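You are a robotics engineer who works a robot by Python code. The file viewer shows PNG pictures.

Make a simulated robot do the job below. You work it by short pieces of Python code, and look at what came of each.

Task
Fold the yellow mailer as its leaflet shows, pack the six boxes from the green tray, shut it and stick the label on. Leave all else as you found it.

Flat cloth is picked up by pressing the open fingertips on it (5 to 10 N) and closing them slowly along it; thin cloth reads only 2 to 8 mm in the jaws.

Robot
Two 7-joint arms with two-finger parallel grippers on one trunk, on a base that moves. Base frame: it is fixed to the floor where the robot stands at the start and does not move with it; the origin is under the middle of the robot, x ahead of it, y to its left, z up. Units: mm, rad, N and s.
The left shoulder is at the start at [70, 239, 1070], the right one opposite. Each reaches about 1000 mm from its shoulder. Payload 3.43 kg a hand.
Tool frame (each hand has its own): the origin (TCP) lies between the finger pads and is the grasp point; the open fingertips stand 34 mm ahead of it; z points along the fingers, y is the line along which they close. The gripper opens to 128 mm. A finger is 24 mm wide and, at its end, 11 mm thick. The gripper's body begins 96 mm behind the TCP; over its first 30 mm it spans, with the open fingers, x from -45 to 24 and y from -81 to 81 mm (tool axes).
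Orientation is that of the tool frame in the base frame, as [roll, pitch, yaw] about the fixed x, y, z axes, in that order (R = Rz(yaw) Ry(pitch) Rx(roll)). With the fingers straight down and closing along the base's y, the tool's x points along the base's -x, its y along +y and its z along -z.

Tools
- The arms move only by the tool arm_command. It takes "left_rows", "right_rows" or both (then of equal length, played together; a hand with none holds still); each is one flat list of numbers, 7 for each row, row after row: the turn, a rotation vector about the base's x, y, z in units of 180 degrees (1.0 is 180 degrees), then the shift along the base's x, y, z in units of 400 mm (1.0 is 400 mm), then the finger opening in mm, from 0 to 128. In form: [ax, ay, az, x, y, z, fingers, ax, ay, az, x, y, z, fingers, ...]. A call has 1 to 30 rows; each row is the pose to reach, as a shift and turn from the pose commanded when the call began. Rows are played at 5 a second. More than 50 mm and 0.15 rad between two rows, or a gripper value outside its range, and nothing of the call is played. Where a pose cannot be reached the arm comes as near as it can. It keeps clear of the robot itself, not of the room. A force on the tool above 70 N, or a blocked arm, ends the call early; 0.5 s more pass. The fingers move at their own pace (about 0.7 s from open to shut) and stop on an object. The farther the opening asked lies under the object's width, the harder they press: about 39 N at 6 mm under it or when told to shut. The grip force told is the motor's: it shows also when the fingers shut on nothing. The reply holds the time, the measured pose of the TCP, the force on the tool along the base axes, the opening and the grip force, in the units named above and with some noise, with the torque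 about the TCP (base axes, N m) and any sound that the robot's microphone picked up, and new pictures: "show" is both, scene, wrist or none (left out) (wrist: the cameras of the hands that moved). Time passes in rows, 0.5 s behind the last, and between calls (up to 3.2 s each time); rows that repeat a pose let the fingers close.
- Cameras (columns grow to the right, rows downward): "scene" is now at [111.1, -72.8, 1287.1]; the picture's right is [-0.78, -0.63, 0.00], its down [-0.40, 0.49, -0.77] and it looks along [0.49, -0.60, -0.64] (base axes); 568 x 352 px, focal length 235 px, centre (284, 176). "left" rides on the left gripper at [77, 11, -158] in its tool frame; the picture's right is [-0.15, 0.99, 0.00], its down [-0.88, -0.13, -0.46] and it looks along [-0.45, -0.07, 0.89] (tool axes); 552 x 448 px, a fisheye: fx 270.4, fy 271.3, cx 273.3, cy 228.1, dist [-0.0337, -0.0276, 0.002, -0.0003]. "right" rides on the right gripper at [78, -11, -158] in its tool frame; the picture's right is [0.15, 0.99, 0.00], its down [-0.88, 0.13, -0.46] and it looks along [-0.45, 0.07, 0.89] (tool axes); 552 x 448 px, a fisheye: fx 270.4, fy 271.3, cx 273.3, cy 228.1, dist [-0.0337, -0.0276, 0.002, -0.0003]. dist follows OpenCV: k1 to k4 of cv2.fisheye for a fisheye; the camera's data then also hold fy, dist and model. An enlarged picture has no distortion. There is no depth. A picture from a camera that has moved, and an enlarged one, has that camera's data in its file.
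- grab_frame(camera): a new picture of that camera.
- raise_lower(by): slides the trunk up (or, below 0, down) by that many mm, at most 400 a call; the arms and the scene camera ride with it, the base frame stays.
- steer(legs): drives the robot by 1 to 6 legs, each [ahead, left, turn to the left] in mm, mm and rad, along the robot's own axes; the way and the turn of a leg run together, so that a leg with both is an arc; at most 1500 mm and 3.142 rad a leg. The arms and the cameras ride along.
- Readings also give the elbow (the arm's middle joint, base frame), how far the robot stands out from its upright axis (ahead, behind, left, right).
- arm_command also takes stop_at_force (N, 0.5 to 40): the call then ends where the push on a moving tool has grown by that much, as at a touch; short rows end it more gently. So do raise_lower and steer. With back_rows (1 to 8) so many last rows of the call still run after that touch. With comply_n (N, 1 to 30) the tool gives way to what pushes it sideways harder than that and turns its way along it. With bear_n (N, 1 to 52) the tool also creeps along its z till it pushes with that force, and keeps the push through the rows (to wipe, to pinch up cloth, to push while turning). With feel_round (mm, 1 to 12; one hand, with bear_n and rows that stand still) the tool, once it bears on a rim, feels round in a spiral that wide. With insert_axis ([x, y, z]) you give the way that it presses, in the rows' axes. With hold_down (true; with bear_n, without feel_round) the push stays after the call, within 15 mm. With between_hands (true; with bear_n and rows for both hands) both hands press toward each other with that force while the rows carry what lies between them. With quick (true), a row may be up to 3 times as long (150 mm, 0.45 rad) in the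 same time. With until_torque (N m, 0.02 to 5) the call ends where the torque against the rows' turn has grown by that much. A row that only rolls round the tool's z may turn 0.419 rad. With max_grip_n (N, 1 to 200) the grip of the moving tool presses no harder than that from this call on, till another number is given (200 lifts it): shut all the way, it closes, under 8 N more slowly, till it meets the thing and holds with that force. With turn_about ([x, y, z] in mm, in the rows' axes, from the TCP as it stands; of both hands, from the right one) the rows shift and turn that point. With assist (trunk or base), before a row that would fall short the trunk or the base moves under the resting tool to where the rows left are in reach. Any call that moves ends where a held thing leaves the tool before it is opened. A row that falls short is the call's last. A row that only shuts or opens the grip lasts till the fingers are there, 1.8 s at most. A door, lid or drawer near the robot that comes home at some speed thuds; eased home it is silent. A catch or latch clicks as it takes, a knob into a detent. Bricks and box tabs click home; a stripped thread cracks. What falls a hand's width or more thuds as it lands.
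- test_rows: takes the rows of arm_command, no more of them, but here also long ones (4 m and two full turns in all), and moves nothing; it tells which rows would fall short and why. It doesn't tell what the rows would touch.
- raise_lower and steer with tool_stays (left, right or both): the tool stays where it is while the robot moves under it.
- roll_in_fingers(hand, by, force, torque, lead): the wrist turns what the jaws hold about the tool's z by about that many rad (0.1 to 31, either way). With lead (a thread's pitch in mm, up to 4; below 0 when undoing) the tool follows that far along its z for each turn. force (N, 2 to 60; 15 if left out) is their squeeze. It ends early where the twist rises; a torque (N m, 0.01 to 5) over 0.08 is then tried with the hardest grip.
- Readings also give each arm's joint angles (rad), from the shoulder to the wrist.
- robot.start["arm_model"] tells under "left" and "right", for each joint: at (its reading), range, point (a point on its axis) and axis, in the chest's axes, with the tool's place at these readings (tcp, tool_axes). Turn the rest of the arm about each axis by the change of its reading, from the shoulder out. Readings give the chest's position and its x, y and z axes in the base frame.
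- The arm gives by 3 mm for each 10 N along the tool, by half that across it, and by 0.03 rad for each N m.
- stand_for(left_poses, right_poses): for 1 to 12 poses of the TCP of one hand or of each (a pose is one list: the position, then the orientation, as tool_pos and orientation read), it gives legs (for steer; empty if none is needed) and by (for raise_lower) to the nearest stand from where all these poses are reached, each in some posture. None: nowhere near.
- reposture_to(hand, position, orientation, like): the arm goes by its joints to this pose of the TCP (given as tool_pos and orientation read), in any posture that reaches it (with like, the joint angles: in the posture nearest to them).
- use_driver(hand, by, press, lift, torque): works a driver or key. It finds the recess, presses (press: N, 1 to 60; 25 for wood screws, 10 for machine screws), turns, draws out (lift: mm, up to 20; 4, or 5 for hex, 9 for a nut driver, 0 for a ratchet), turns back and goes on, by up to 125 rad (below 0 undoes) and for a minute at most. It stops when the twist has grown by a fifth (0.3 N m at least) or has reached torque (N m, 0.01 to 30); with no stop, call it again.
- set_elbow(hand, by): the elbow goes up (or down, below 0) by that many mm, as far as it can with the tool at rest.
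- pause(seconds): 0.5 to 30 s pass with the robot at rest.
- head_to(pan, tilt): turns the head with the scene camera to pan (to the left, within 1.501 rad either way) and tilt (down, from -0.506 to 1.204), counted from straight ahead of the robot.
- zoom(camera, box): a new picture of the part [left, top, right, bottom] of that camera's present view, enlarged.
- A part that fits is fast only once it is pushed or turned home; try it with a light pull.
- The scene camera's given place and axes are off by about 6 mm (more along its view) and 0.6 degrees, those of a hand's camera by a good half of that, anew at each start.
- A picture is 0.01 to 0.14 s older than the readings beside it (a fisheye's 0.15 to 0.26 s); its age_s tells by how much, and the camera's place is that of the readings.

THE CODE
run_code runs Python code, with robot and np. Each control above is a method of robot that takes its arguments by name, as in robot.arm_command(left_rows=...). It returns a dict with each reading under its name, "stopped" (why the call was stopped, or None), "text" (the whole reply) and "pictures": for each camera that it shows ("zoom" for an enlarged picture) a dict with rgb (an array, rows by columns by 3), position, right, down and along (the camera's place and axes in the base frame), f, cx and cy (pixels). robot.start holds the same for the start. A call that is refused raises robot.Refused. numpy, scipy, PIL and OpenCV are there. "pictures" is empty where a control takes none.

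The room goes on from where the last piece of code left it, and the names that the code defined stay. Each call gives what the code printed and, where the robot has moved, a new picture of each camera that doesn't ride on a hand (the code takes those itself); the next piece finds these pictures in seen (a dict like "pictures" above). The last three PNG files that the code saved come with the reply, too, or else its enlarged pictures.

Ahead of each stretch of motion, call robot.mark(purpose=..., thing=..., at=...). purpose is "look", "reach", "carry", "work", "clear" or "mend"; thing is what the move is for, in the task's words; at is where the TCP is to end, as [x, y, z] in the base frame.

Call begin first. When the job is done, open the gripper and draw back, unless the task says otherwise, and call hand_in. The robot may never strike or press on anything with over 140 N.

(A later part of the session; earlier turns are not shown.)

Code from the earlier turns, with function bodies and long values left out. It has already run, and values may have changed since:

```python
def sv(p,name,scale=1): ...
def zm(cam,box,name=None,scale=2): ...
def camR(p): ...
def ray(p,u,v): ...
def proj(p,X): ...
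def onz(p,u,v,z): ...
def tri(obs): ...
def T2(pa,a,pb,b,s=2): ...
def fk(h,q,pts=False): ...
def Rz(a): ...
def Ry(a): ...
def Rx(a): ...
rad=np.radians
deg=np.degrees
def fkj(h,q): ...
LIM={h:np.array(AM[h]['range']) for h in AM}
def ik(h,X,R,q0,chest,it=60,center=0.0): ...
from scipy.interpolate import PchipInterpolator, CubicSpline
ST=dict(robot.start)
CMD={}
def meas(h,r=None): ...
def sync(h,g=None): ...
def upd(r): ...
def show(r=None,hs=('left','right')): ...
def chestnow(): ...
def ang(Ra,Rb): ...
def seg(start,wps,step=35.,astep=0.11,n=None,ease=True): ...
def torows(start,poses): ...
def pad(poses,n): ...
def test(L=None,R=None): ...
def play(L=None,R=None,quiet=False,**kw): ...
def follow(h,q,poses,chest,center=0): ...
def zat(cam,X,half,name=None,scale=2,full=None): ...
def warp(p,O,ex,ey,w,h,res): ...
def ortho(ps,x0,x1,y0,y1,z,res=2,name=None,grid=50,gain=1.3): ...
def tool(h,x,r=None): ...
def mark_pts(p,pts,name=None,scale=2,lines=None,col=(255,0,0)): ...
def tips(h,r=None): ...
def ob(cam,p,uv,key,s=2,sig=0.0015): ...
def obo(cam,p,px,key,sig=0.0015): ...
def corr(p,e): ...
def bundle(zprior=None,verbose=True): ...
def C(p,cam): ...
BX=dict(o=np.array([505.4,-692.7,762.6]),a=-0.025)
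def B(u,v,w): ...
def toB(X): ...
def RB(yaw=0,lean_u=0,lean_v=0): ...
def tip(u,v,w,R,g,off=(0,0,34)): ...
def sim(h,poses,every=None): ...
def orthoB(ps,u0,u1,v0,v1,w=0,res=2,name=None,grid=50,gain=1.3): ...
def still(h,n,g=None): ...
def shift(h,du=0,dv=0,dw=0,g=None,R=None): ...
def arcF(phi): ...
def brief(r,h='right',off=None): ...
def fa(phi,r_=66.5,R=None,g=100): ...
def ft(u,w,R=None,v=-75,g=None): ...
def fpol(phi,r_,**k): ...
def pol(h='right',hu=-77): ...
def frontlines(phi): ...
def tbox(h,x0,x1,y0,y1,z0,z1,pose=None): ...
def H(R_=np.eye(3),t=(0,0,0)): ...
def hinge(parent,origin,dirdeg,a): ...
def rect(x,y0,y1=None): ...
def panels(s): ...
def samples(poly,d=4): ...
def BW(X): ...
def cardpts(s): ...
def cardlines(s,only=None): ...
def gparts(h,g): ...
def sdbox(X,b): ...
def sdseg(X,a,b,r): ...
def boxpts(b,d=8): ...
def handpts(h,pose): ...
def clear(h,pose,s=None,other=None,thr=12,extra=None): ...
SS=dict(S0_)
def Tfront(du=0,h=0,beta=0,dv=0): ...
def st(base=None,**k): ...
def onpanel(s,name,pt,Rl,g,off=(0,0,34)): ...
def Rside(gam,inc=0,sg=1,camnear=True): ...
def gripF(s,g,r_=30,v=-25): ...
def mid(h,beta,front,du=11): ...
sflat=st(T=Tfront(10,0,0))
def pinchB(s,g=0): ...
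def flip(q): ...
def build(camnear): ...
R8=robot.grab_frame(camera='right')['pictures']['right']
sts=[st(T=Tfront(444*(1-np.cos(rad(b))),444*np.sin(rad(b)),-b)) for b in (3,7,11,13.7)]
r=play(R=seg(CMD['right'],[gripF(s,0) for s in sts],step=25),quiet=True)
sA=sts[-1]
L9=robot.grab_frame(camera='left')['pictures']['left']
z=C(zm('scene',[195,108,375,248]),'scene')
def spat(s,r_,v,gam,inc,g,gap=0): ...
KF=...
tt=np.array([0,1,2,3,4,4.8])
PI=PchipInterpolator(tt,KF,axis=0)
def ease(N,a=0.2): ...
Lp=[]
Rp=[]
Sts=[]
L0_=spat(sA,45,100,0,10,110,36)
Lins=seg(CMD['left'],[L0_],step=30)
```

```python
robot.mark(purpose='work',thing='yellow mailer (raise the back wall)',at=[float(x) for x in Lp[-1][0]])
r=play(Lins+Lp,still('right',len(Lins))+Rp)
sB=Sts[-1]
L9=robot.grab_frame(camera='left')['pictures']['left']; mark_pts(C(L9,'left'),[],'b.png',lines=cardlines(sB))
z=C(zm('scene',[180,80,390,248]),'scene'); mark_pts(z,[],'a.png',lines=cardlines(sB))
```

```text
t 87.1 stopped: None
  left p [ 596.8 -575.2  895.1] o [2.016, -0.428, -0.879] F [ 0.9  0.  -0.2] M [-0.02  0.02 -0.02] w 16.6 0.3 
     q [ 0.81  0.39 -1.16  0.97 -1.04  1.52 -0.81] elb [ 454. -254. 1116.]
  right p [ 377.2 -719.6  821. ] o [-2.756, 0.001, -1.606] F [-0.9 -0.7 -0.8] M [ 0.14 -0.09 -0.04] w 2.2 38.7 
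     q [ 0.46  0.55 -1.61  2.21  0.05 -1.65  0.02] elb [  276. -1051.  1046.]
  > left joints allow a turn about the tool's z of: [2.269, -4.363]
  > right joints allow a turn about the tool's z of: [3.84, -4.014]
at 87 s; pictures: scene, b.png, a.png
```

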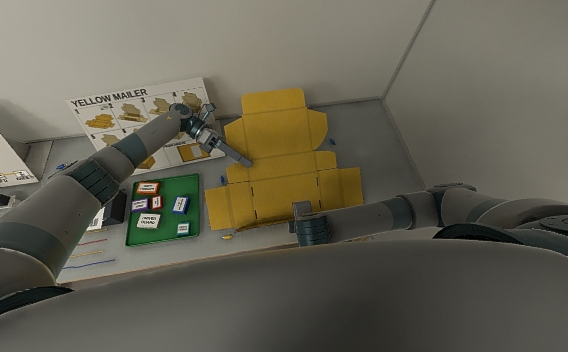

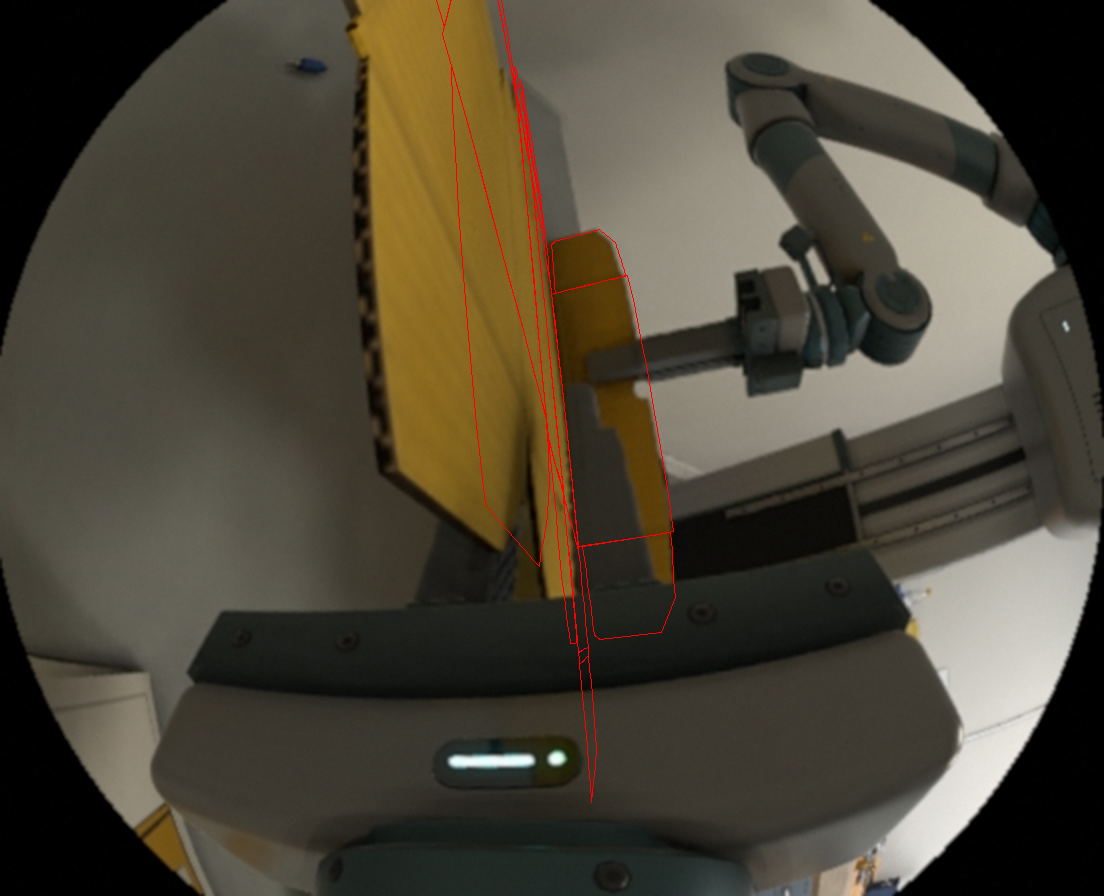

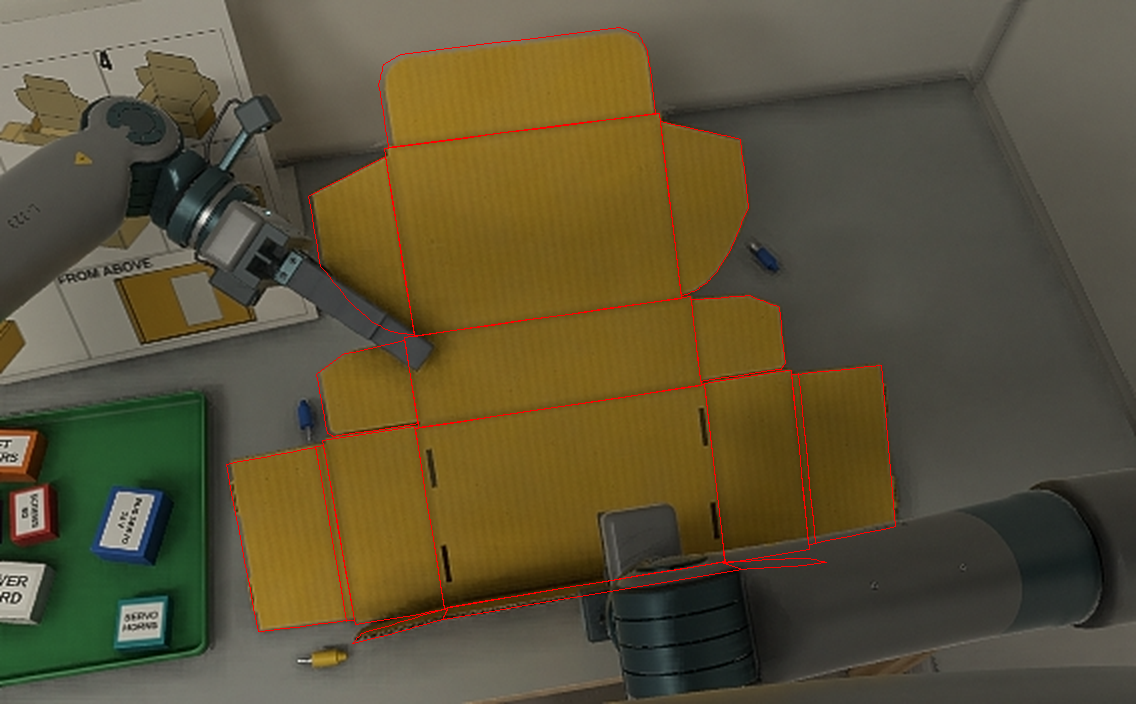

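```python
def pinchB(s,g=0): return onpanel(s,'back',[55,104,0],Rside(43,camnear=False),g)
KF=np.array([[35,0],[27,20],[17,44],[8,68],[1.5,90],[0.6,112]],float); PI=PchipInterpolator(np.arange(6),KF,axis=0)
Sts=[st(T=Tfront(10,0.5,b),back=f,front=72) for b,f in PI(ease(22,0.12)*5)]
Lp=[pinchB(s) for s in Sts]
RE=RB(0,-8,-30)
Rw=tip(112,-222,48,RE,0)
g0=gripF(sB,30)
Rp=seg([g0[0],g0[1],30],[gripF(sB,36,r_=88,v=-45),(B(-90,-165,165),RB(55,-20,-10),20),(B(-10,-245,125),RB(20,-12,-25),0),Rw],step=35)
print(len(Rp),len(Lp))
for i in range(0,len(Rp),2): print(i,toB(Rp[i][0]).round(0),clear('right',Rp[i],Sts[min(i,len(Sts)-1)],thr=15))
sim('left',Lp); sim('right',Rp); t=test(Lp,Rp)
```

```text
23 22
0 [-94. -27.  65.] f+/front:-2
2 [-112.  -41.  108.] 
4 [-110.  -70.  134.] 
6 [-104. -108.  152.] 
8 [ -96. -146.  163.] 
10 [ -86. -176.  164.] 
12 [ -70. -205.  157.] 
14 [ -48. -231.  145.] 
16 [ -20. -244.  130.] 
18 [  20. -244.  112.] 
20 [  81. -241.   87.] 
22 [ 107. -239.   77.] 
left n 22 maxerr 0.3 qend [ 0.39  0.72 -1.16  1.84 -2.21  0.5  -0.87] margin [1.54 0.79 1.37 0.67 0.65 0.49 2.03] elbow y min -252.0 z min 1078.0 end [ 305. -118. 1078.]
right n 23 maxerr 37.1 qend [ 0.58  0.98 -1.11  1.63  1.49 -0.83  0.38] margin [1.51 0.96 0.96 0.03 1.37 0.23 2.44] elbow y min -1252.0 z min 1048.0 end [  254. -1196.  1179.]
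right hand would fall short: row 7, 8, 9, 10, 11 (row 7: joint 4 at its end (1 is at the shoulder); short by 22.0 mm and 0.105 rad; another posture of the arm reaches the last pose; with assist the robot looks for a place from which the rows are in reach)
at 87 s; pictures: scene
```

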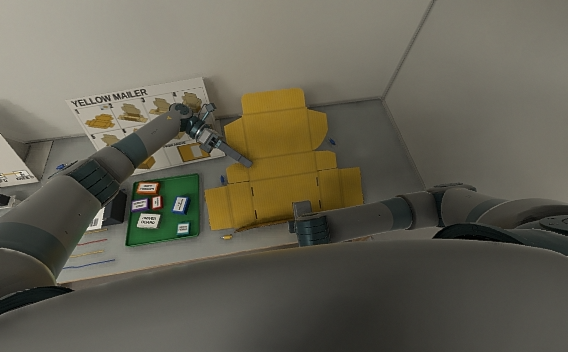

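```python
def nullsweep(h,pose,q0,chest,steps=40,ds=0.08):
    q,e,P=ik(h,pose[0],pose[1],q0,chest,it=100); res=[(q,e,P)]
    if e>1: return res
    for sg in (1,-1):
        qq=q.copy(); prev=None; part=[]
        for k in range(steps):
            J=fkj(h,qq)[3]; n=np.linalg.svd(J)[2][-1]
            if prev is None: n=n*np.sign(n[2])*sg
            elif n@prev<0: n=-n
            prev=n; qn=qq+n*ds
            if (qn<LIM[h][:,0]+0.05).any() or (qn>LIM[h][:,1]-0.05).any(): break
            qq,e,P=ik(h,pose[0],pose[1],qn,chest,it=10); part.append((qq,e,P))
        res=res+part if sg==1 else part[::-1]+res
    return res
for name,ch in (('now',chestnow()),('back60 left80',(chestnow()[0]+[-55,85,0],chestnow()[1]))):
  print(name)
  for n,p in (('grip',gripF(sB,0)),('ear back',Rw),('ear front',tip(-95,-175,45,RE,0)),('wing',tip(65,-255,10,RB(0,0,-40),60,(0,-30,34))),('wing up',tip(65,-120,125,RB(0,0,-40),60,(0,-30,34))),('roll',tip(10,-110,100,RB(0,0,0),50))):
    rs=nullsweep('right',p,[0.4,0.4,-0.6,1.8,0.6,-1.5,0.5],ch)
    print(' ',n,[ (tuple(x[2][3].round(0).astype(int).tolist())) for x in rs[::max(1,len(rs)//6)]+rs[-1:]],'q',rs[-1][0],round(rs[-1][1],1))
```

```text
now
  grip [(496, -931, 1200), (407, -1022, 1123), (296, -1055, 1057), (178, -1035, 1008), (62, -962, 979), (-25, -835, 985), (-50, -698, 1024)] q [-0.53 -0.32 -0.2   2.22 -0.35 -1.33 -1.63] 0.0
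  ear back [(383, -1179, 1320), (337, -1201, 1279), (283, -1205, 1218), (234, -1182, 1145), (196, -1110, 1058), (202, -989, 992), (248, -880, 981)] q [ 0.24  0.02  0.49  1.63  0.46 -1.94 -0.31] 0.0
  ear front [(273, -1233, 1280), (220, -1242, 1253), (166, -1239, 1220), (102, -1218, 1174), (23, -1144, 1094), (-12, -999, 1010), (35, -842, 968), (35, -842, 968)] q [-0.27 -0.04  0.47  2.13  0.66 -1.93 -0.23] 0.0
  wing [(353, -1191, 1281), (313, -1204, 1248), (273, -1205, 1209), (235, -1192, 1161), (201, -1156, 1102), (184, -1088, 1039), (198, -999, 995), (216, -955, 985)] q [ 0.18  0.21  0.38  1.46  0.81 -1.94 -0.24] 0.0
  wing up [(398, -1172, 1355), (359, -1194, 1307), (316, -1202, 1247), (276, -1190, 1184), (237, -1151, 1110), (210, -1071, 1034), (211, -958, 984), (211, -958, 984)] q [ 0.16  0.24  0.04  1.9   1.02 -1.92  0.34] 0.0
  roll [(505, -1035, 1381), (467, -1090, 1320), (424, -1119, 1256), (380, -1127, 1194), (335, -1117, 1134), (289, -1086, 1075), (246, -1033, 1024), (246, -1033, 1024)] q [ 0.29  0.47 -0.68  2.12  0.61 -1.98  0.87] 0.3
back60 left80
  grip [(412, -963, 1236), (318, -1029, 1168), (222, -1043, 1105), (124, -1013, 1046), (29, -931, 996), (-35, -794, 973), (-37, -635, 992), (-33, -618, 996)] q [-0.34 -0.34  0.09  2.19 -0.18 -1.43 -1.86] 0.0
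  ear back [(332, -1089, 1314), (276, -1112, 1258), (225, -1102, 1181), (195, -1035, 1084), (225, -911, 1020), (305, -803, 1036), (395, -755, 1116), (402, -754, 1124)] q [ 0.9  -0.14  1.49  1.3  -0.61 -1.82 -1.17] 0.0
  ear front [(230, -1153, 1326), (164, -1167, 1286), (118, -1165, 1251), (67, -1148, 1201), (4, -1084, 1111), (-9, -956, 1013), (42, -831, 966)] q [-0.11  0.12  0.53  1.92  0.74 -1.95 -0.26] 0.0
  wing [(303, -1095, 1258), (267, -1103, 1225), (237, -1098, 1185), (212, -1078, 1138), (200, -1036, 1088), (210, -977, 1047), (242, -914, 1029), (247, -907, 1028)] q [ 0.42  0.28  0.5   1.08  0.64 -1.95 -0.47] 0.0
  wing up [(332, -1097, 1362), (296, -1116, 1317), (262, -1123, 1265), (231, -1113, 1207), (205, -1081, 1139), (191, -1015, 1066), (204, -919, 1015), (204, -919, 1015)] q [ 0.3   0.34  0.09  1.63  1.08 -1.92  0.19] 0.0
  roll [(409, -1018, 1389), (368, -1060, 1332), (330, -1079, 1275), (295, -1082, 1219), (261, -1070, 1163), (228, -1039, 1105), (199, -987, 1049), (191, -966, 1033)] q [ 0.29  0.51 -0.46  1.96  0.63 -1.95  0.6 ] 0.0
at 87 s; pictures: none, as the robot has not moved
```

```python
robot.mark(purpose='work',thing='yellow mailer (fold the back wall up)',at=[float(x) for x in Lp[-1][0]])
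r=play(L=still('left',2,g=0),quiet=True); brief(r,'left'); brief(r)
KF=np.array([[35,0],[27,20],[17,44],[8,68],[1.0,89]],float); PI=PchipInterpolator(np.arange(5),KF,axis=0)
Sts=[st(T=Tfront(10,0.5,b),back=f,front=72) for b,f in PI(ease(16,0.15)*4)]
Lp=[pinchB(Sts[0].copy()|dict(T=Tfront(10,1,35),back=0))]+[pinchB(s) for s in Sts]
Rp=still('right',2,g=44)+seg([CMD['right'][0],CMD['right'][1],44],[gripF(st(T=Tfront(10,0,0),front=70),44,r_=90,v=-35)],n=5)
r=play(Lp,Rp)
s=Sts[-1]
L9=robot.grab_frame(camera='left')['pictures']['left']; mark_pts(C(L9,'left'),[],'b.png',lines=cardlines(s))
z=C(zm('scene',[180,80,390,248]),'scene'); mark_pts(z,[],'a.png',lines=cardlines(s))
```

```text
t 88.0 left tipB [105.4 102.3 120.4] F_B [0.8 1.  0.3] M [-0.03  0.01 -0.01] w 2.6 39.1  []
t 88.0 right tipB [-77.7 -24.6  26.7] F_B [-1.6 -1.5 -0.4] M [ 0.13 -0.02 -0.08] w 2.2 39.2  []
t 92.6 stopped: None
  left p [ 560.  -572.7  842.8] o [3.127, -0.826, -1.591] F [ 0.1 -1.2  0.3] M [-0.19  0.23 -0.01] w 2.6 38.9 
     q [ 0.59  0.67 -1.21  1.66 -1.65  0.74 -0.97] elb [ 369. -142. 1104.]
  right p [ 358.9 -728.5  878.3] o [-2.789, -0.001, -1.604] F [ 0.4  0.4 -0.3] M [-0.01  0.    0.01] w 44.0 0.0 
     q [ 0.49  0.56 -1.59  2.39  0.13 -1.81  0.02] elb [  283. -1060.  1054.]
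  > left joints allow a turn about the tool's z of: [1.92, -4.014]
  > right joints allow a turn about the tool's z of: [3.84, -4.014]
at 93 s; pictures: scene, b.png, a.png
```

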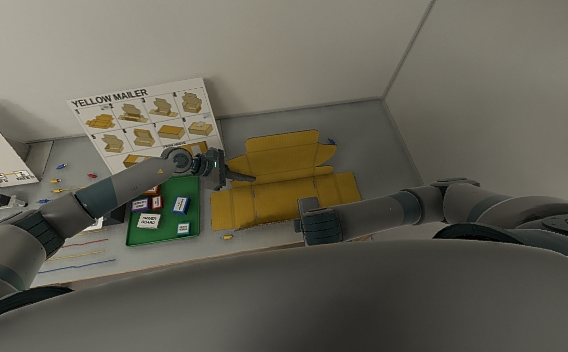

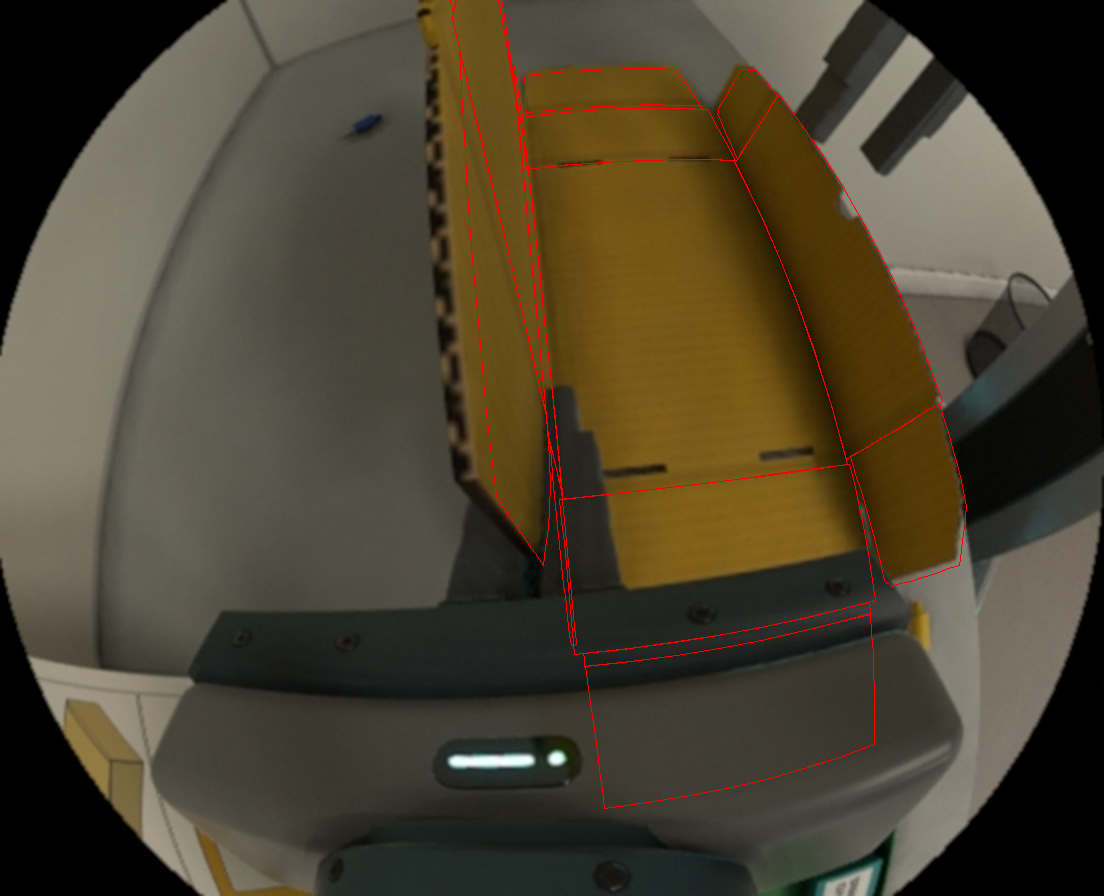

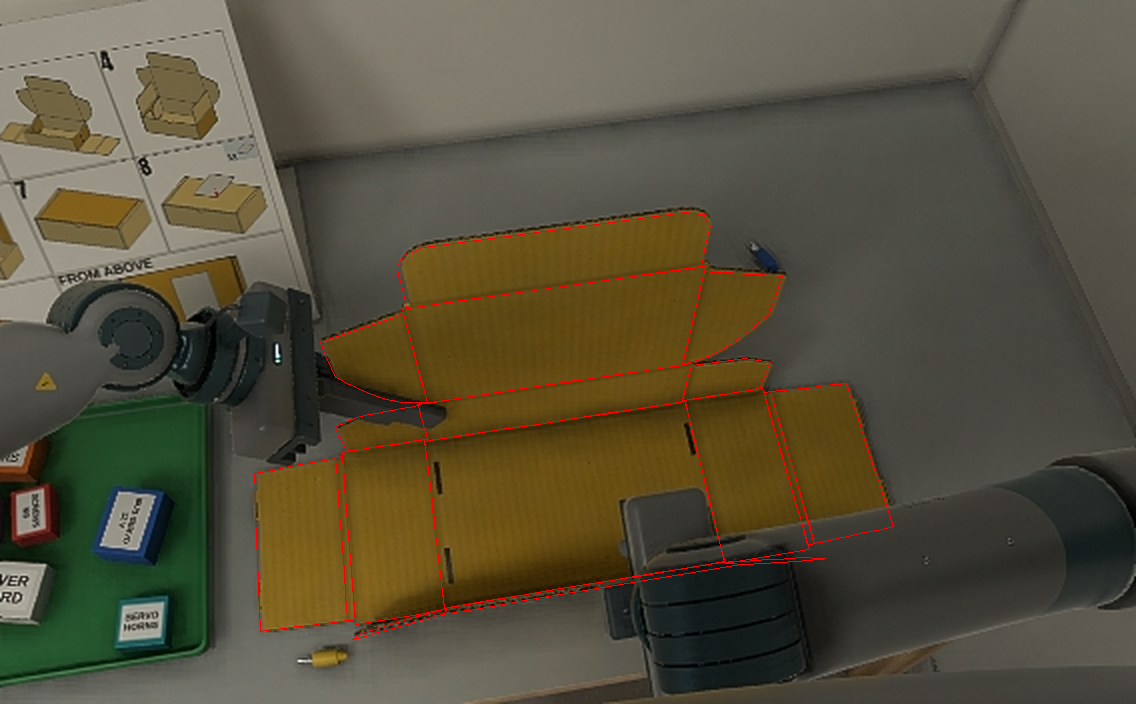

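```python
BX['o']=B(10,0,0)
SS.update(back=89,T=Tfront(0,0.5,1.0))
robot.mark(purpose='reach',thing='yellow mailer (right side)',at=[float(x) for x in CMD['right'][0]])
before={h:meas(h) for h in CMD}
r=robot.steer(legs=[[-60,110,0]],tool_stays='both'); upd(r); show(r); print(r['robot x, y, heading'],r['stands out'])
for h in CMD: print(h,meas(h)[0]-before[h][0],deg(ang(meas(h)[1],before[h][1])))
z=C(zat('scene',B(0,0,60),110),'scene'); mark_pts(z,[],'a.png',lines=cardlines(SS))
```

```text
t 95.9 stopped: None
  left p [ 560.3 -575.5  842.2] o [3.13, -0.826, -1.596] F [0.3 0.3 0.4] M [-0.22  0.22 -0.15] w 2.6 39.1 
     q [ 0.7   0.4  -1.23  1.42 -1.71  0.77 -0.91] elb [ 368. -137. 1088.]
  right p [ 359.3 -731.   876.6] o [-2.789, 0.0, -1.604] F [ 0.  -0.2  0.8] M [ 0.01 -0.01  0.01] w 44.0 0.1 
     q [ 0.56  0.88 -1.5   2.37  0.27 -1.49 -0.09] elb [  206. -1053.  1139.]
[5.1, -494.0, -0.063] [620.0, 299.0, 460.0, 622.0]
left [ 0.3 -2.8 -0.6] 0.1980082143509695
right [ 0.4 -2.5 -1.7] 0.057295779513083116
at 96 s; pictures: scene, a.png
```

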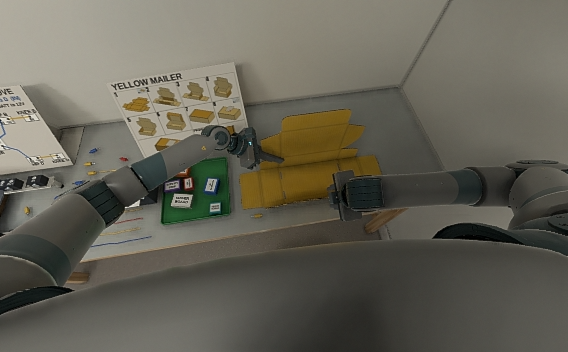

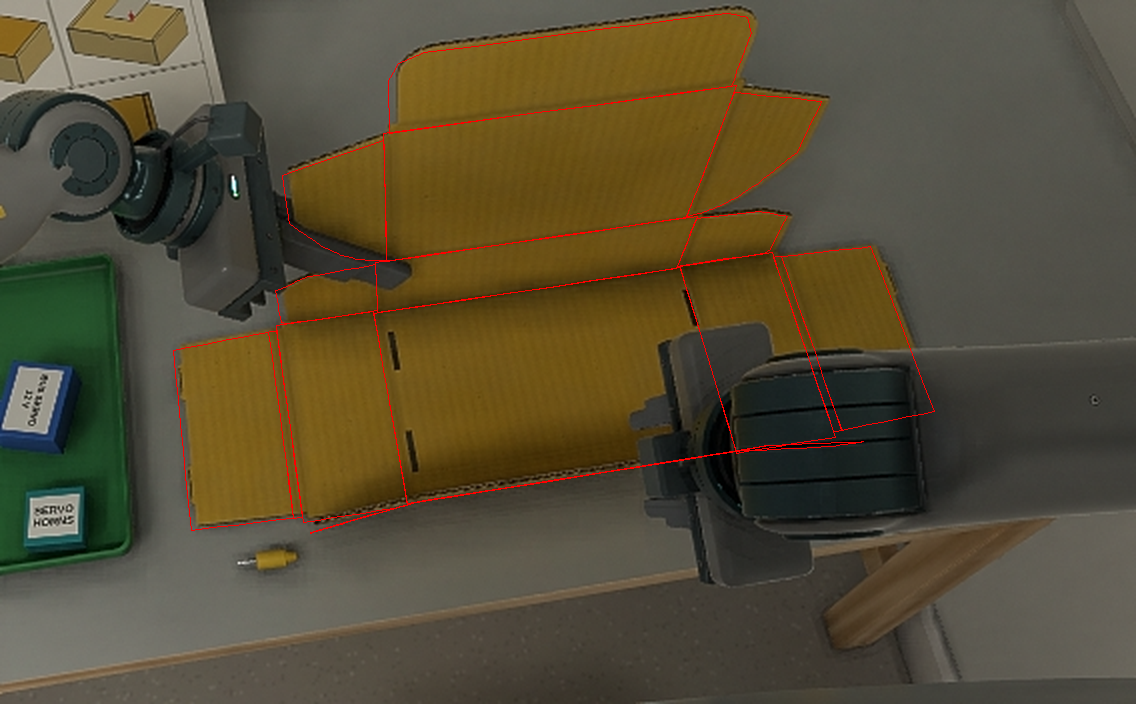

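```python
for h in CMD: CMD[h][0]=CMD[h][0]+meas(h)[0]-before[h][0]
sync('right')
BX['o']=BX['o']+np.array([0.3,-2.8,0])
print(CMD['left'][0]-pinchB(SS)[0])
RE=RB(0,-8,-30)
Rw=tip(112,-222,48,RE,0)
Rp=seg(CMD['right'],[(B(-85,-150,135),RB(60,-18,-8),20),(B(-10,-240,120),RB(25,-12,-22),0),Rw],step=35)
o=sim('right',Rp); print([x[2][3].round(0) for x in o[::3]])
for dz in (80,130):
    rs=nullsweep('right',CMD['right'],ST['right_joint angles'],chestnow(),ds=0.03,steps=60)
    k=int(np.argmin([abs(x[2][3][2]-(ST['right_elbow'][2]-dz))+(0 if x[2][3][1]<-800 and x[2][3][0]<206 else 500) for x in rs])); print(dz,rs[k][0],rs[k][2][3])
    o=follow('right',rs[k][0],Rp,chestnow()); print([x[2][3].round(0) for x in o[::3]],o[-1][0],o[-1][2][3])
```

```text
[ 0.   0.  -0.6]
right n 20 maxerr 0.2 qend [ 0.74  0.95 -1.17  1.2   1.84 -0.95 -0.07] margin [1.68 1.25 1.08 0.15 1.03 0.54 2.83] elbow y min -1148.0 z min 1145.0 end [  240. -1079.  1196.]
[array([  205., -1061.,  1145.]), array([  168., -1108.,  1199.]), array([  137., -1136.,  1248.]), array([  127., -1147.,  1277.]), array([  135., -1146.,  1277.]), array([  172., -1127.,  1244.]), array([  234., -1083.,  1200.])]
80 [ 0.06  0.73 -0.85  2.36  0.21 -1.6  -0.54] [   91.3  -1007.73  1058.11]
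[array([   89., -1012.,  1061.]), array([   67., -1056.,  1103.]), array([   48., -1086.,  1141.]), array([   51., -1101.,  1162.]), array([   68., -1095.,  1154.]), array([  120., -1067.,  1121.]), array([  202., -1024.,  1101.])] [ 0.41  0.72 -0.37  1.2   1.33 -1.35 -0.07] [  209.42 -1019.56  1100.57]
130 [-0.17  0.5  -0.5   2.36  0.14 -1.66 -0.9 ] [  19.66 -927.67 1008.63]
[array([  18., -930., 1010.]), array([   4., -955., 1026.]), array([  -1., -963., 1032.]), array([  24., -968., 1031.]), array([  66., -966., 1027.]), array([ 133., -951., 1024.]), array([ 219., -934., 1041.])] [ 0.37  0.44  0.16  1.2   0.88 -1.67 -0.23] [ 226.23 -933.18 1043.79]
at 96 s; pictures: none, as the robot has not moved
```

```python
robot.mark(purpose='reach',thing='yellow mailer (right back ear)',at=[float(x) for x in Rw[0]])
r=robot.set_elbow(hand='right',by=-110); upd(r); show(r,('right',)); sync('right')
Rp=seg(CMD['right'],[(B(-85,-150,135),RB(60,-18,-8),20),(B(-10,-240,120),RB(25,-12,-22),0),Rw],step=35)
o=sim('right',Rp)
def sback(f,b=0.9,h=0.5): return st(T=Tfront(0,h,b),back=f)
Sts=[sback(f) for f in 89+ease(9,0.25)*(126-89)]
Lp=still('left',11)+[pinchB(s) for s in Sts]
Sall=[SS]*11+Sts
print([clear('right',p,s,thr=12) for p,s in zip(Rp,Sall)])
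if min(x[2][3][1] for x in o)>-1090:
    robot.mark(purpose='work',thing='yellow mailer (crease the back wall)',at=[float(x) for x in Lp[-1][0]])
    r=play(Lp,Rp)
    s=Sts[-1]
    L9=robot.grab_frame(camera='left')['pictures']['left']; mark_pts(C(L9,'left'),[],'b.png',lines=cardlines(s))
    R9=robot.grab_frame(camera='right')['pictures']['right']; mark_pts(C(R9,'right'),[],'a.png',lines=cardlines(s))
```

```text
t 97.8 stopped: None
  right p [ 359.8 -730.   877.9] o [-2.791, 0.0, -1.604] F [0.8 0.5 0. ] M [0.03 0.01 0.  ] w 44.0 0.1 
     q [-0.07  0.63 -0.67  2.37  0.18 -1.64 -0.71] elb [  50. -976. 1031.]
right n 20 maxerr 0.2 qend [ 0.37  0.59 -0.1   1.19  1.12 -1.51 -0.13] margin [0.94 0.99 1.92 0.15 1.73 0.38 2.3 ] elbow y min -1040.0 z min 1035.0 end [ 213. -979. 1069.]
['', '', '', '', '', '', '', '', '', '', '', '', '', '', '', '', '', '', '', '']
t 102.9 stopped: None
  left p [ 514.5 -572.7  828.2] o [-2.314, -0.636, -2.172] F [ 0.1  0.9 -0.2] M [-0.1   0.13 -0.02] w 2.6 39.4 
     q [ 0.37  0.45 -1.13  1.69 -2.62  0.46 -0.77] elb [ 259. -108. 1024.]
  right p [ 575.3 -941.9  839.6] o [2.616, 0.12, 3.041] F [-0.3  0.2 -0.6] M [ 0.    0.   -0.03] w 0.1 26.3 
     q [ 0.36  0.58 -0.09  1.22  1.11 -1.51 -0.12] elb [ 207. -980. 1066.]
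  > left joints allow a turn about the tool's z of: [2.618, -2.967]
  > right joints allow a turn about the tool's z of: [4.363, -2.967]
at 103 s; pictures: scene, b.png, a.png
```

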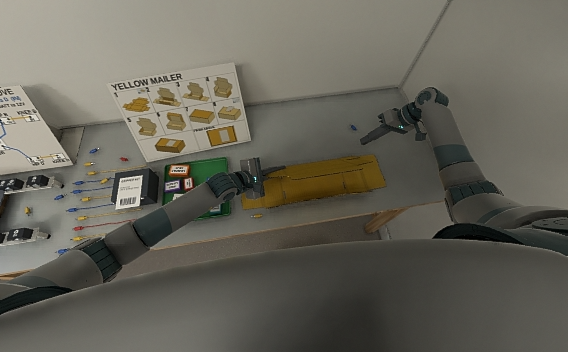

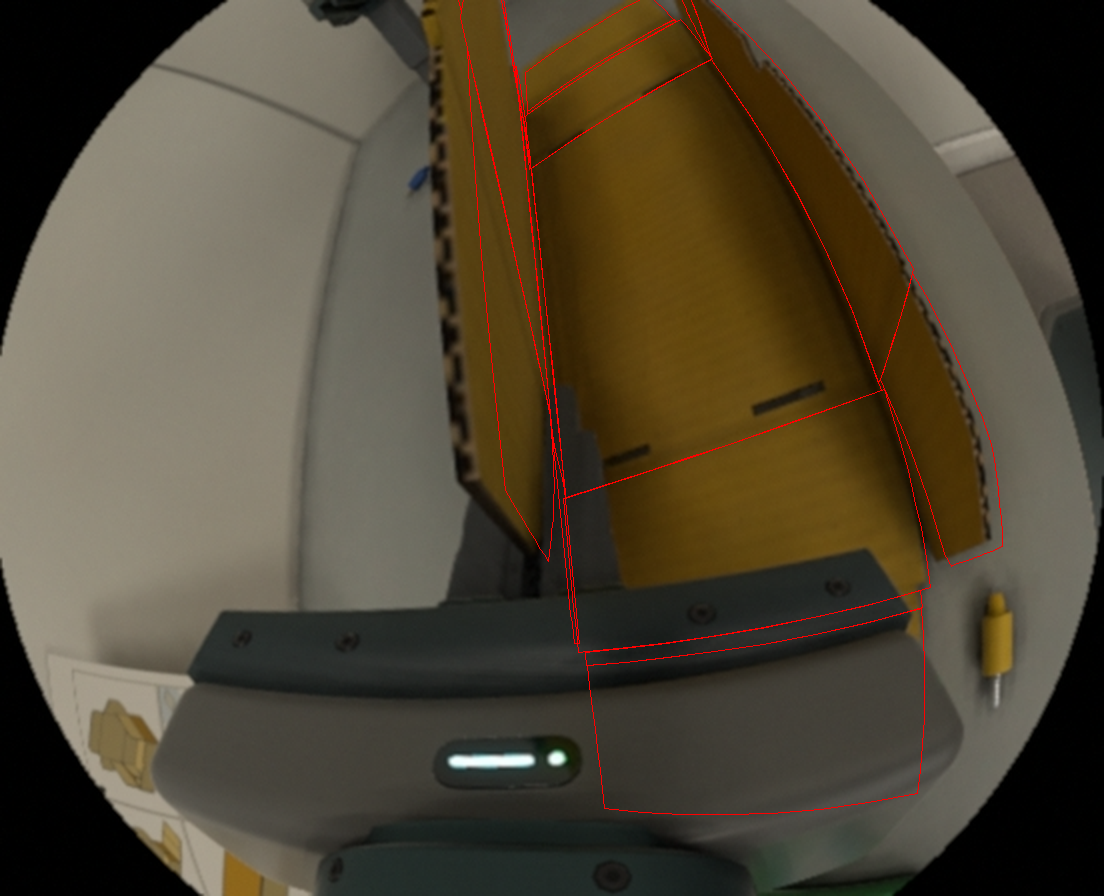

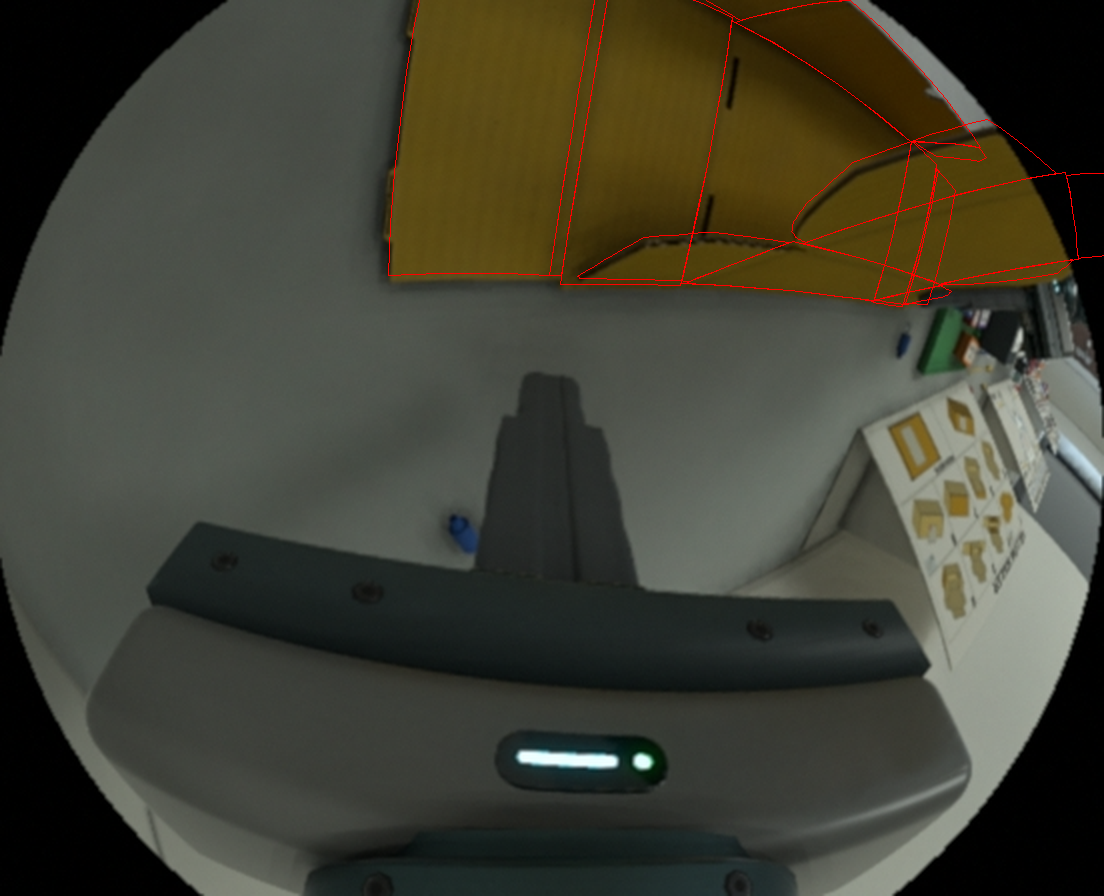

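```python
for f in (134,140,145):
    f0=Sts[-1]['back']; Sts=[sback(x) for x in np.linspace(f0,f,3)[1:]]
    r=play(L=[pinchB(s) for s in Sts]+[pinchB(Sts[-1])],quiet=True); print(f); brief(r,'left'); print(r['left_joint angles'],toB(meas('left')[0])-toB(CMD['left'][0]))
    if abs(r['left_moment'][1])>0.33 or r['stopped']: break
s=Sts[-1]
R9=robot.grab_frame(camera='right')['pictures']['right']; z=C(zat('right',B(50,-130,30),90,full=R9),'right'); mark_pts(z,[],'a.png',lines=cardlines(s))
L9=robot.grab_frame(camera='left')['pictures']['left']; mark_pts(C(L9,'left'),[],'b.png',lines=cardlines(s))
```

```text
134
t 103.8 left tipB [ 38.5 104.   39.7] F_B [-0.7 -0.8 -0.1] M [-0.1   0.18 -0.01] w 2.6 39.3  []
[0.262, 0.428, -1.056, 1.681, -2.754, 0.38, -0.866] [ 1.5   0.15 -0.2 ]
140
t 104.8 left tipB [ 35.3 104.6  37.3] F_B [ 0.9 -0.9  4.5] M [ 0.09  0.46 -0.04] w 2.9 39.3  []
[0.192, 0.403, -0.997, 1.662, -2.813, 0.311, -0.96] [2.27 0.7  2.07]
at 105 s; pictures: scene, a.png, b.png
```

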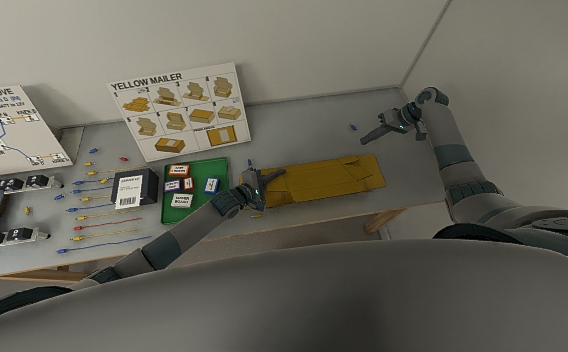

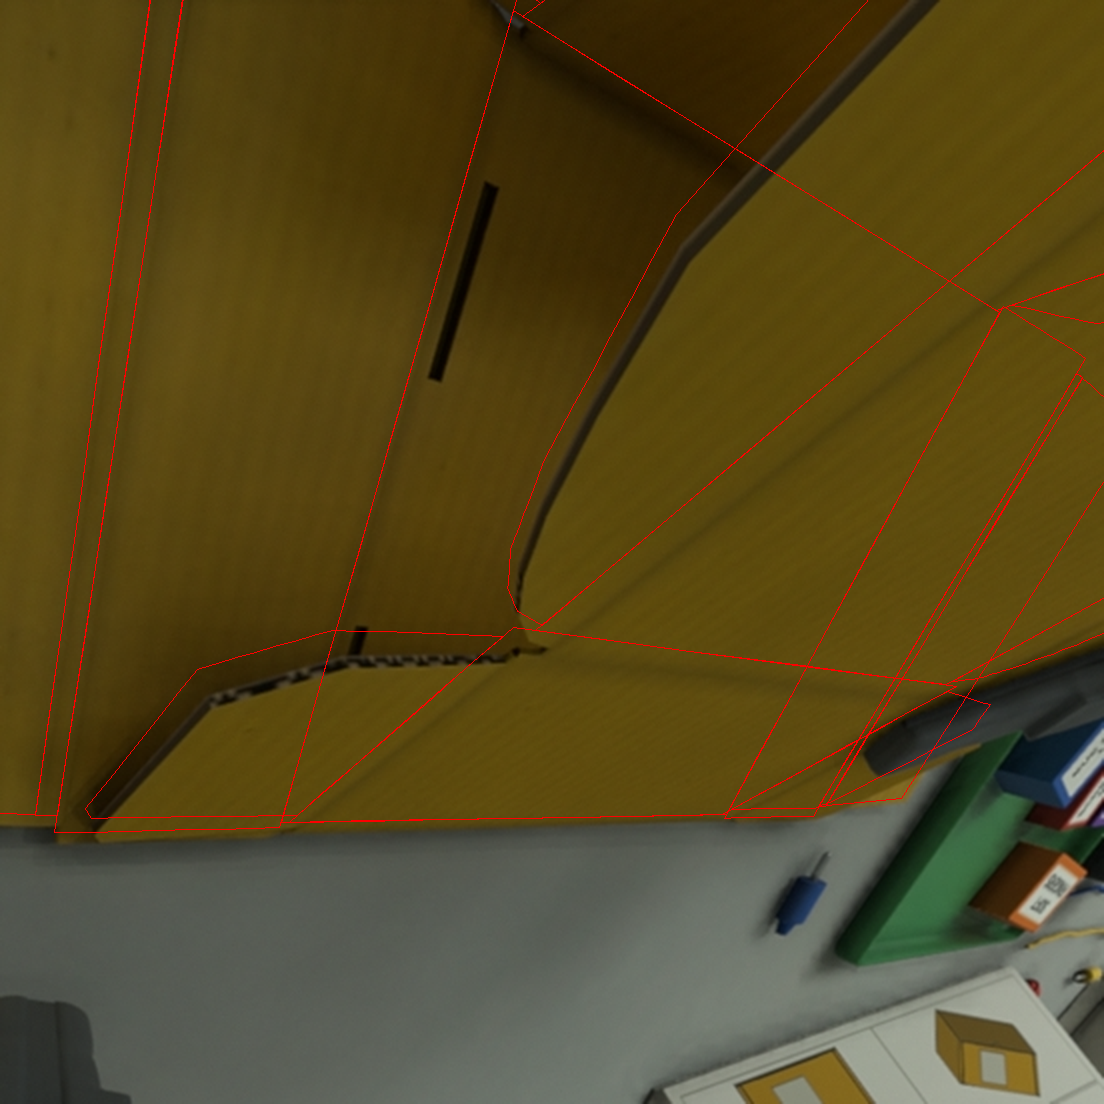

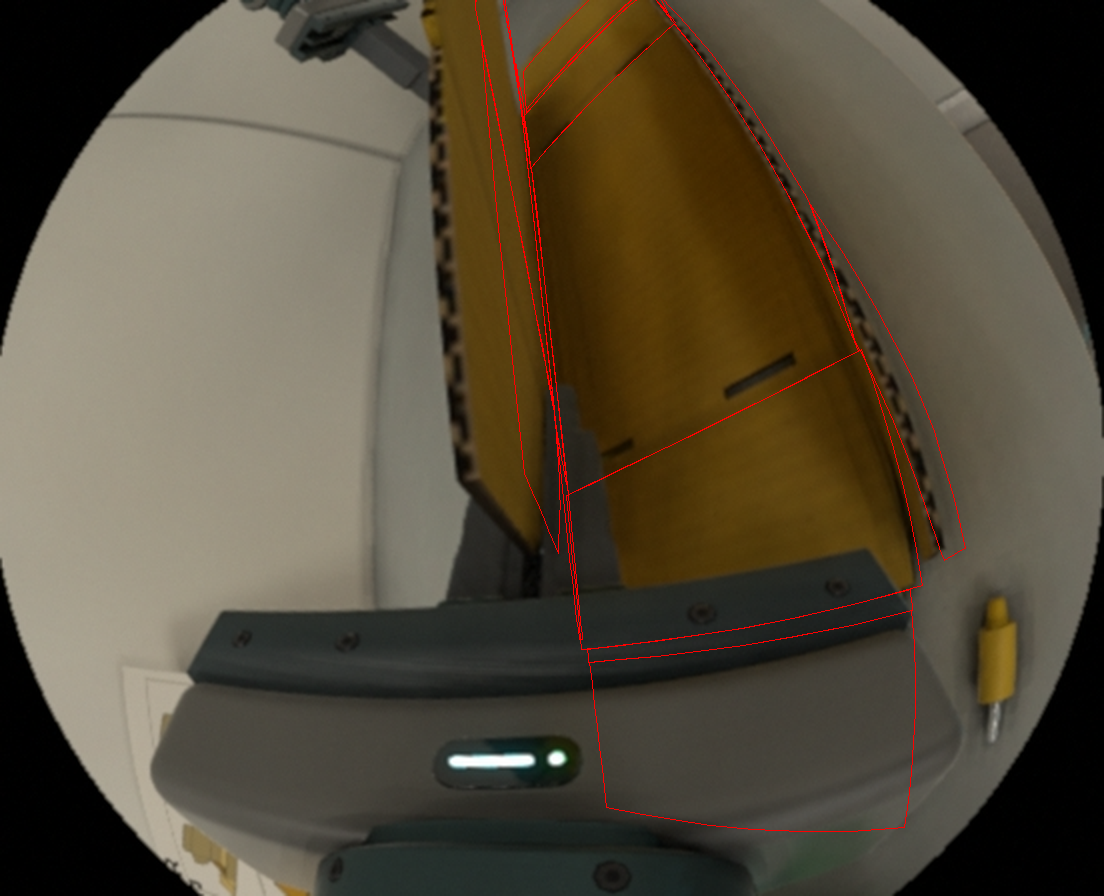

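```python
def fdist(h,pose,X):
    p,R_,g=pose; Xl=(X-p)@R_; P=gparts(h,g)
    return min(sdbox(Xl,b).min() for k in ('f+','f-') for b in P[k])
def peg(h,s,name,rho,r_,R_,g=0,gap=0,off=(0,0,34)):
    """fingertip against the outer face of a panel"""
    M,poly=panels(s)[name]; sg=np.sign(np.mean([y for x,y in poly])) or 1
    X=BW((samples(poly,2)@M.T)[:,:3]); n=-(Rz(BX['a'])@M[:3,2]); c=BW((M@np.array([rho,sg*r_,0,1]))[:3])-R_@np.array(off,float)
    d=70.
    for _ in range(200):
        e=fdist(h,[c+n*d,R_,g],X)-1.1
        if e<0.1: break
        d-=max(e,0.1)
    return [c+n*(d+gap),R_,g]
sH=sback(77,0.3,0.3)
ret=[sback(f,np.interp(f,[77,140],[0.3,0.9]),0.4) for f in 140+ease(12,0.2)*(77-140)]
Lret=[pinchB(s) for s in ret]
def earpath(h,s0,name,lean0,lean1,wall=None,rho=52,r_=30,alphas=(0,20,45,70,95,120,143),yaw=0,lv=30):
    out=[]; sg=-1 if h=='right' else 1
    for a in alphas:
        s=st(s0,**{name:a})
        if wall: s[wall[0]]=np.interp(a,wall[1],wall[2])
        R_=RB(yaw,np.interp(a,[0,143],[lean0,lean1]),sg*lv)
        out.append((peg(h,s,name,rho,r_,R_,gap=6 if a==alphas[0] else 0),s))
    return out
EB=earpath('right',sH,'eBR',10,-10)
for p,s in EB: print(s['eBR'],toB(p[0]+p[1][:,2]*34).round(0),clear('right',p,s,thr=12))
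s1=st(sH,eBR=72)
EF=earpath('right',s1,'eFR',-14,0,wall=('front',[0,20,70,100,143],[73,80,80,70,54]),rho=56,r_=24,alphas=(-6,20,45,70,95,120,143))
for p,s in EF: print(s['eFR'],toB(p[0]+p[1][:,2]*34).round(0),clear('right',p,s,thr=12))
```

```text
0 [ 104. -169.   25.] f+/eBR:5 f-/eBR:6 body/dR:3
20 [  81. -172.   30.] f+/eBR:1 f-/eBR:5 body/dR:3
45 [  59. -166.   35.] f+/eBR:1 f-/eBR:8
70 [  40. -147.   39.] f+/eBR:1 f-/eBR:9
95 [  32. -124.   41.] f+/eBR:1 f-/eBR:10
120 [  33. -103.   41.] f+/eBR:1 f-/eBR:9
143 [ 42. -84.  39.] f+/eBR:1 f-/eBR:6
-6 [-113. -171.   13.] f+/eFR:7 f-/eFR:8 table:7
20 [ -76. -175.   24.] f+/eFR:1 f-/eFR:4
45 [ -53. -168.   28.] f+/eFR:1 f-/eFR:8
70 [ -34. -149.   32.] f+/eFR:1 f-/eFR:9
95 [ -31. -124.   40.] f+/eFR:1 f-/eFR:10
120 [-40. -99.  46.] f+/eFR:1 f-/eFR:6
143 [-56. -80.  44.] f+/eFR:1 f-/eFR:5
at 105 s; pictures: none, as the robot has not moved
```

```python
EB=earpath('right',sH,'eBR',10,-8,lv=37)
for p,s in EB: print(s['eBR'],toB(p[0]+p[1][:,2]*34).round(0),clear('right',p,s,thr=12))
Rp0=seg(CMD['right'],[EB[0][0]],n=5)
Rp1=seg(EB[0][0],[p for p,s in EB[1:]],step=16)
sim('right',Rp0+Rp1)
robot.mark(purpose='work',thing='yellow mailer (fold the right back ear in)',at=[float(x) for x in Rp1[-1][0]])
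r=play(Lret,still('right',9)+Rp0,quiet=True); brief(r,'left')
R9=robot.grab_frame(camera='right')['pictures']['right']; mark_pts(C(R9,'right'),[],'a.png',lines=cardlines(sH))
r=play(R=Rp1+Rp1[-1:],quiet=True); brief(r); brief(r,'left')
s=EB[-1][1]
R9=robot.grab_frame(camera='right')['pictures']['right']; z=C(zat('right',B(50,-100,40),100,full=R9),'right'); mark_pts(z,[],'b.png',lines=cardlines(s))
z=C(zat('left',B(50,-100,40),50),'left'); mark_pts(z,[],'c.png',lines=cardlines(s))
```

```text
0 [ 104. -169.   25.] f+/eBR:6 f-/eBR:7
20 [  80. -172.   30.] f+/eBR:1 f-/eBR:5
45 [  59. -166.   35.] f+/eBR:1 f-/eBR:8
70 [  40. -147.   39.] f+/eBR:1 f-/eBR:9
95 [  32. -123.   41.] f+/eBR:1 f-/eBR:10
120 [  33. -103.   41.] f+/eBR:1 f-/eBR:8
143 [ 43. -84.  39.] f+/eBR:1 f-/eBR:5
right n 17 maxerr 0.2 qend [ 0.13  0.46 -0.07  1.55  1.1  -1.48  0.08] margin [1.29 0.86 2.31 0.68 1.67 0.31 2.69] elbow y min -975.0 z min 1014.0 end [ 137. -930. 1014.]
t 108.2 left tipB [ 90.3 104.5  54.7] F_B [ 0.5 -0.1  0.8] M [-0.05  0.01  0.01] w 2.7 38.8  []
t 111.2 right tipB [ 41.9 -82.4  38. ] F_B [ 0.  -1.2  0.4] M [-0.02  0.03 -0.01] w 0.1 26.7  []
t 111.2 left tipB [ 88.8 104.8  56.1] F_B [ 0.3  1.  -0.3] M [-0.04  0.05 -0.07] w 2.7 38.8  []
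at 111 s; pictures: scene, a.png, b.png, c.png
```

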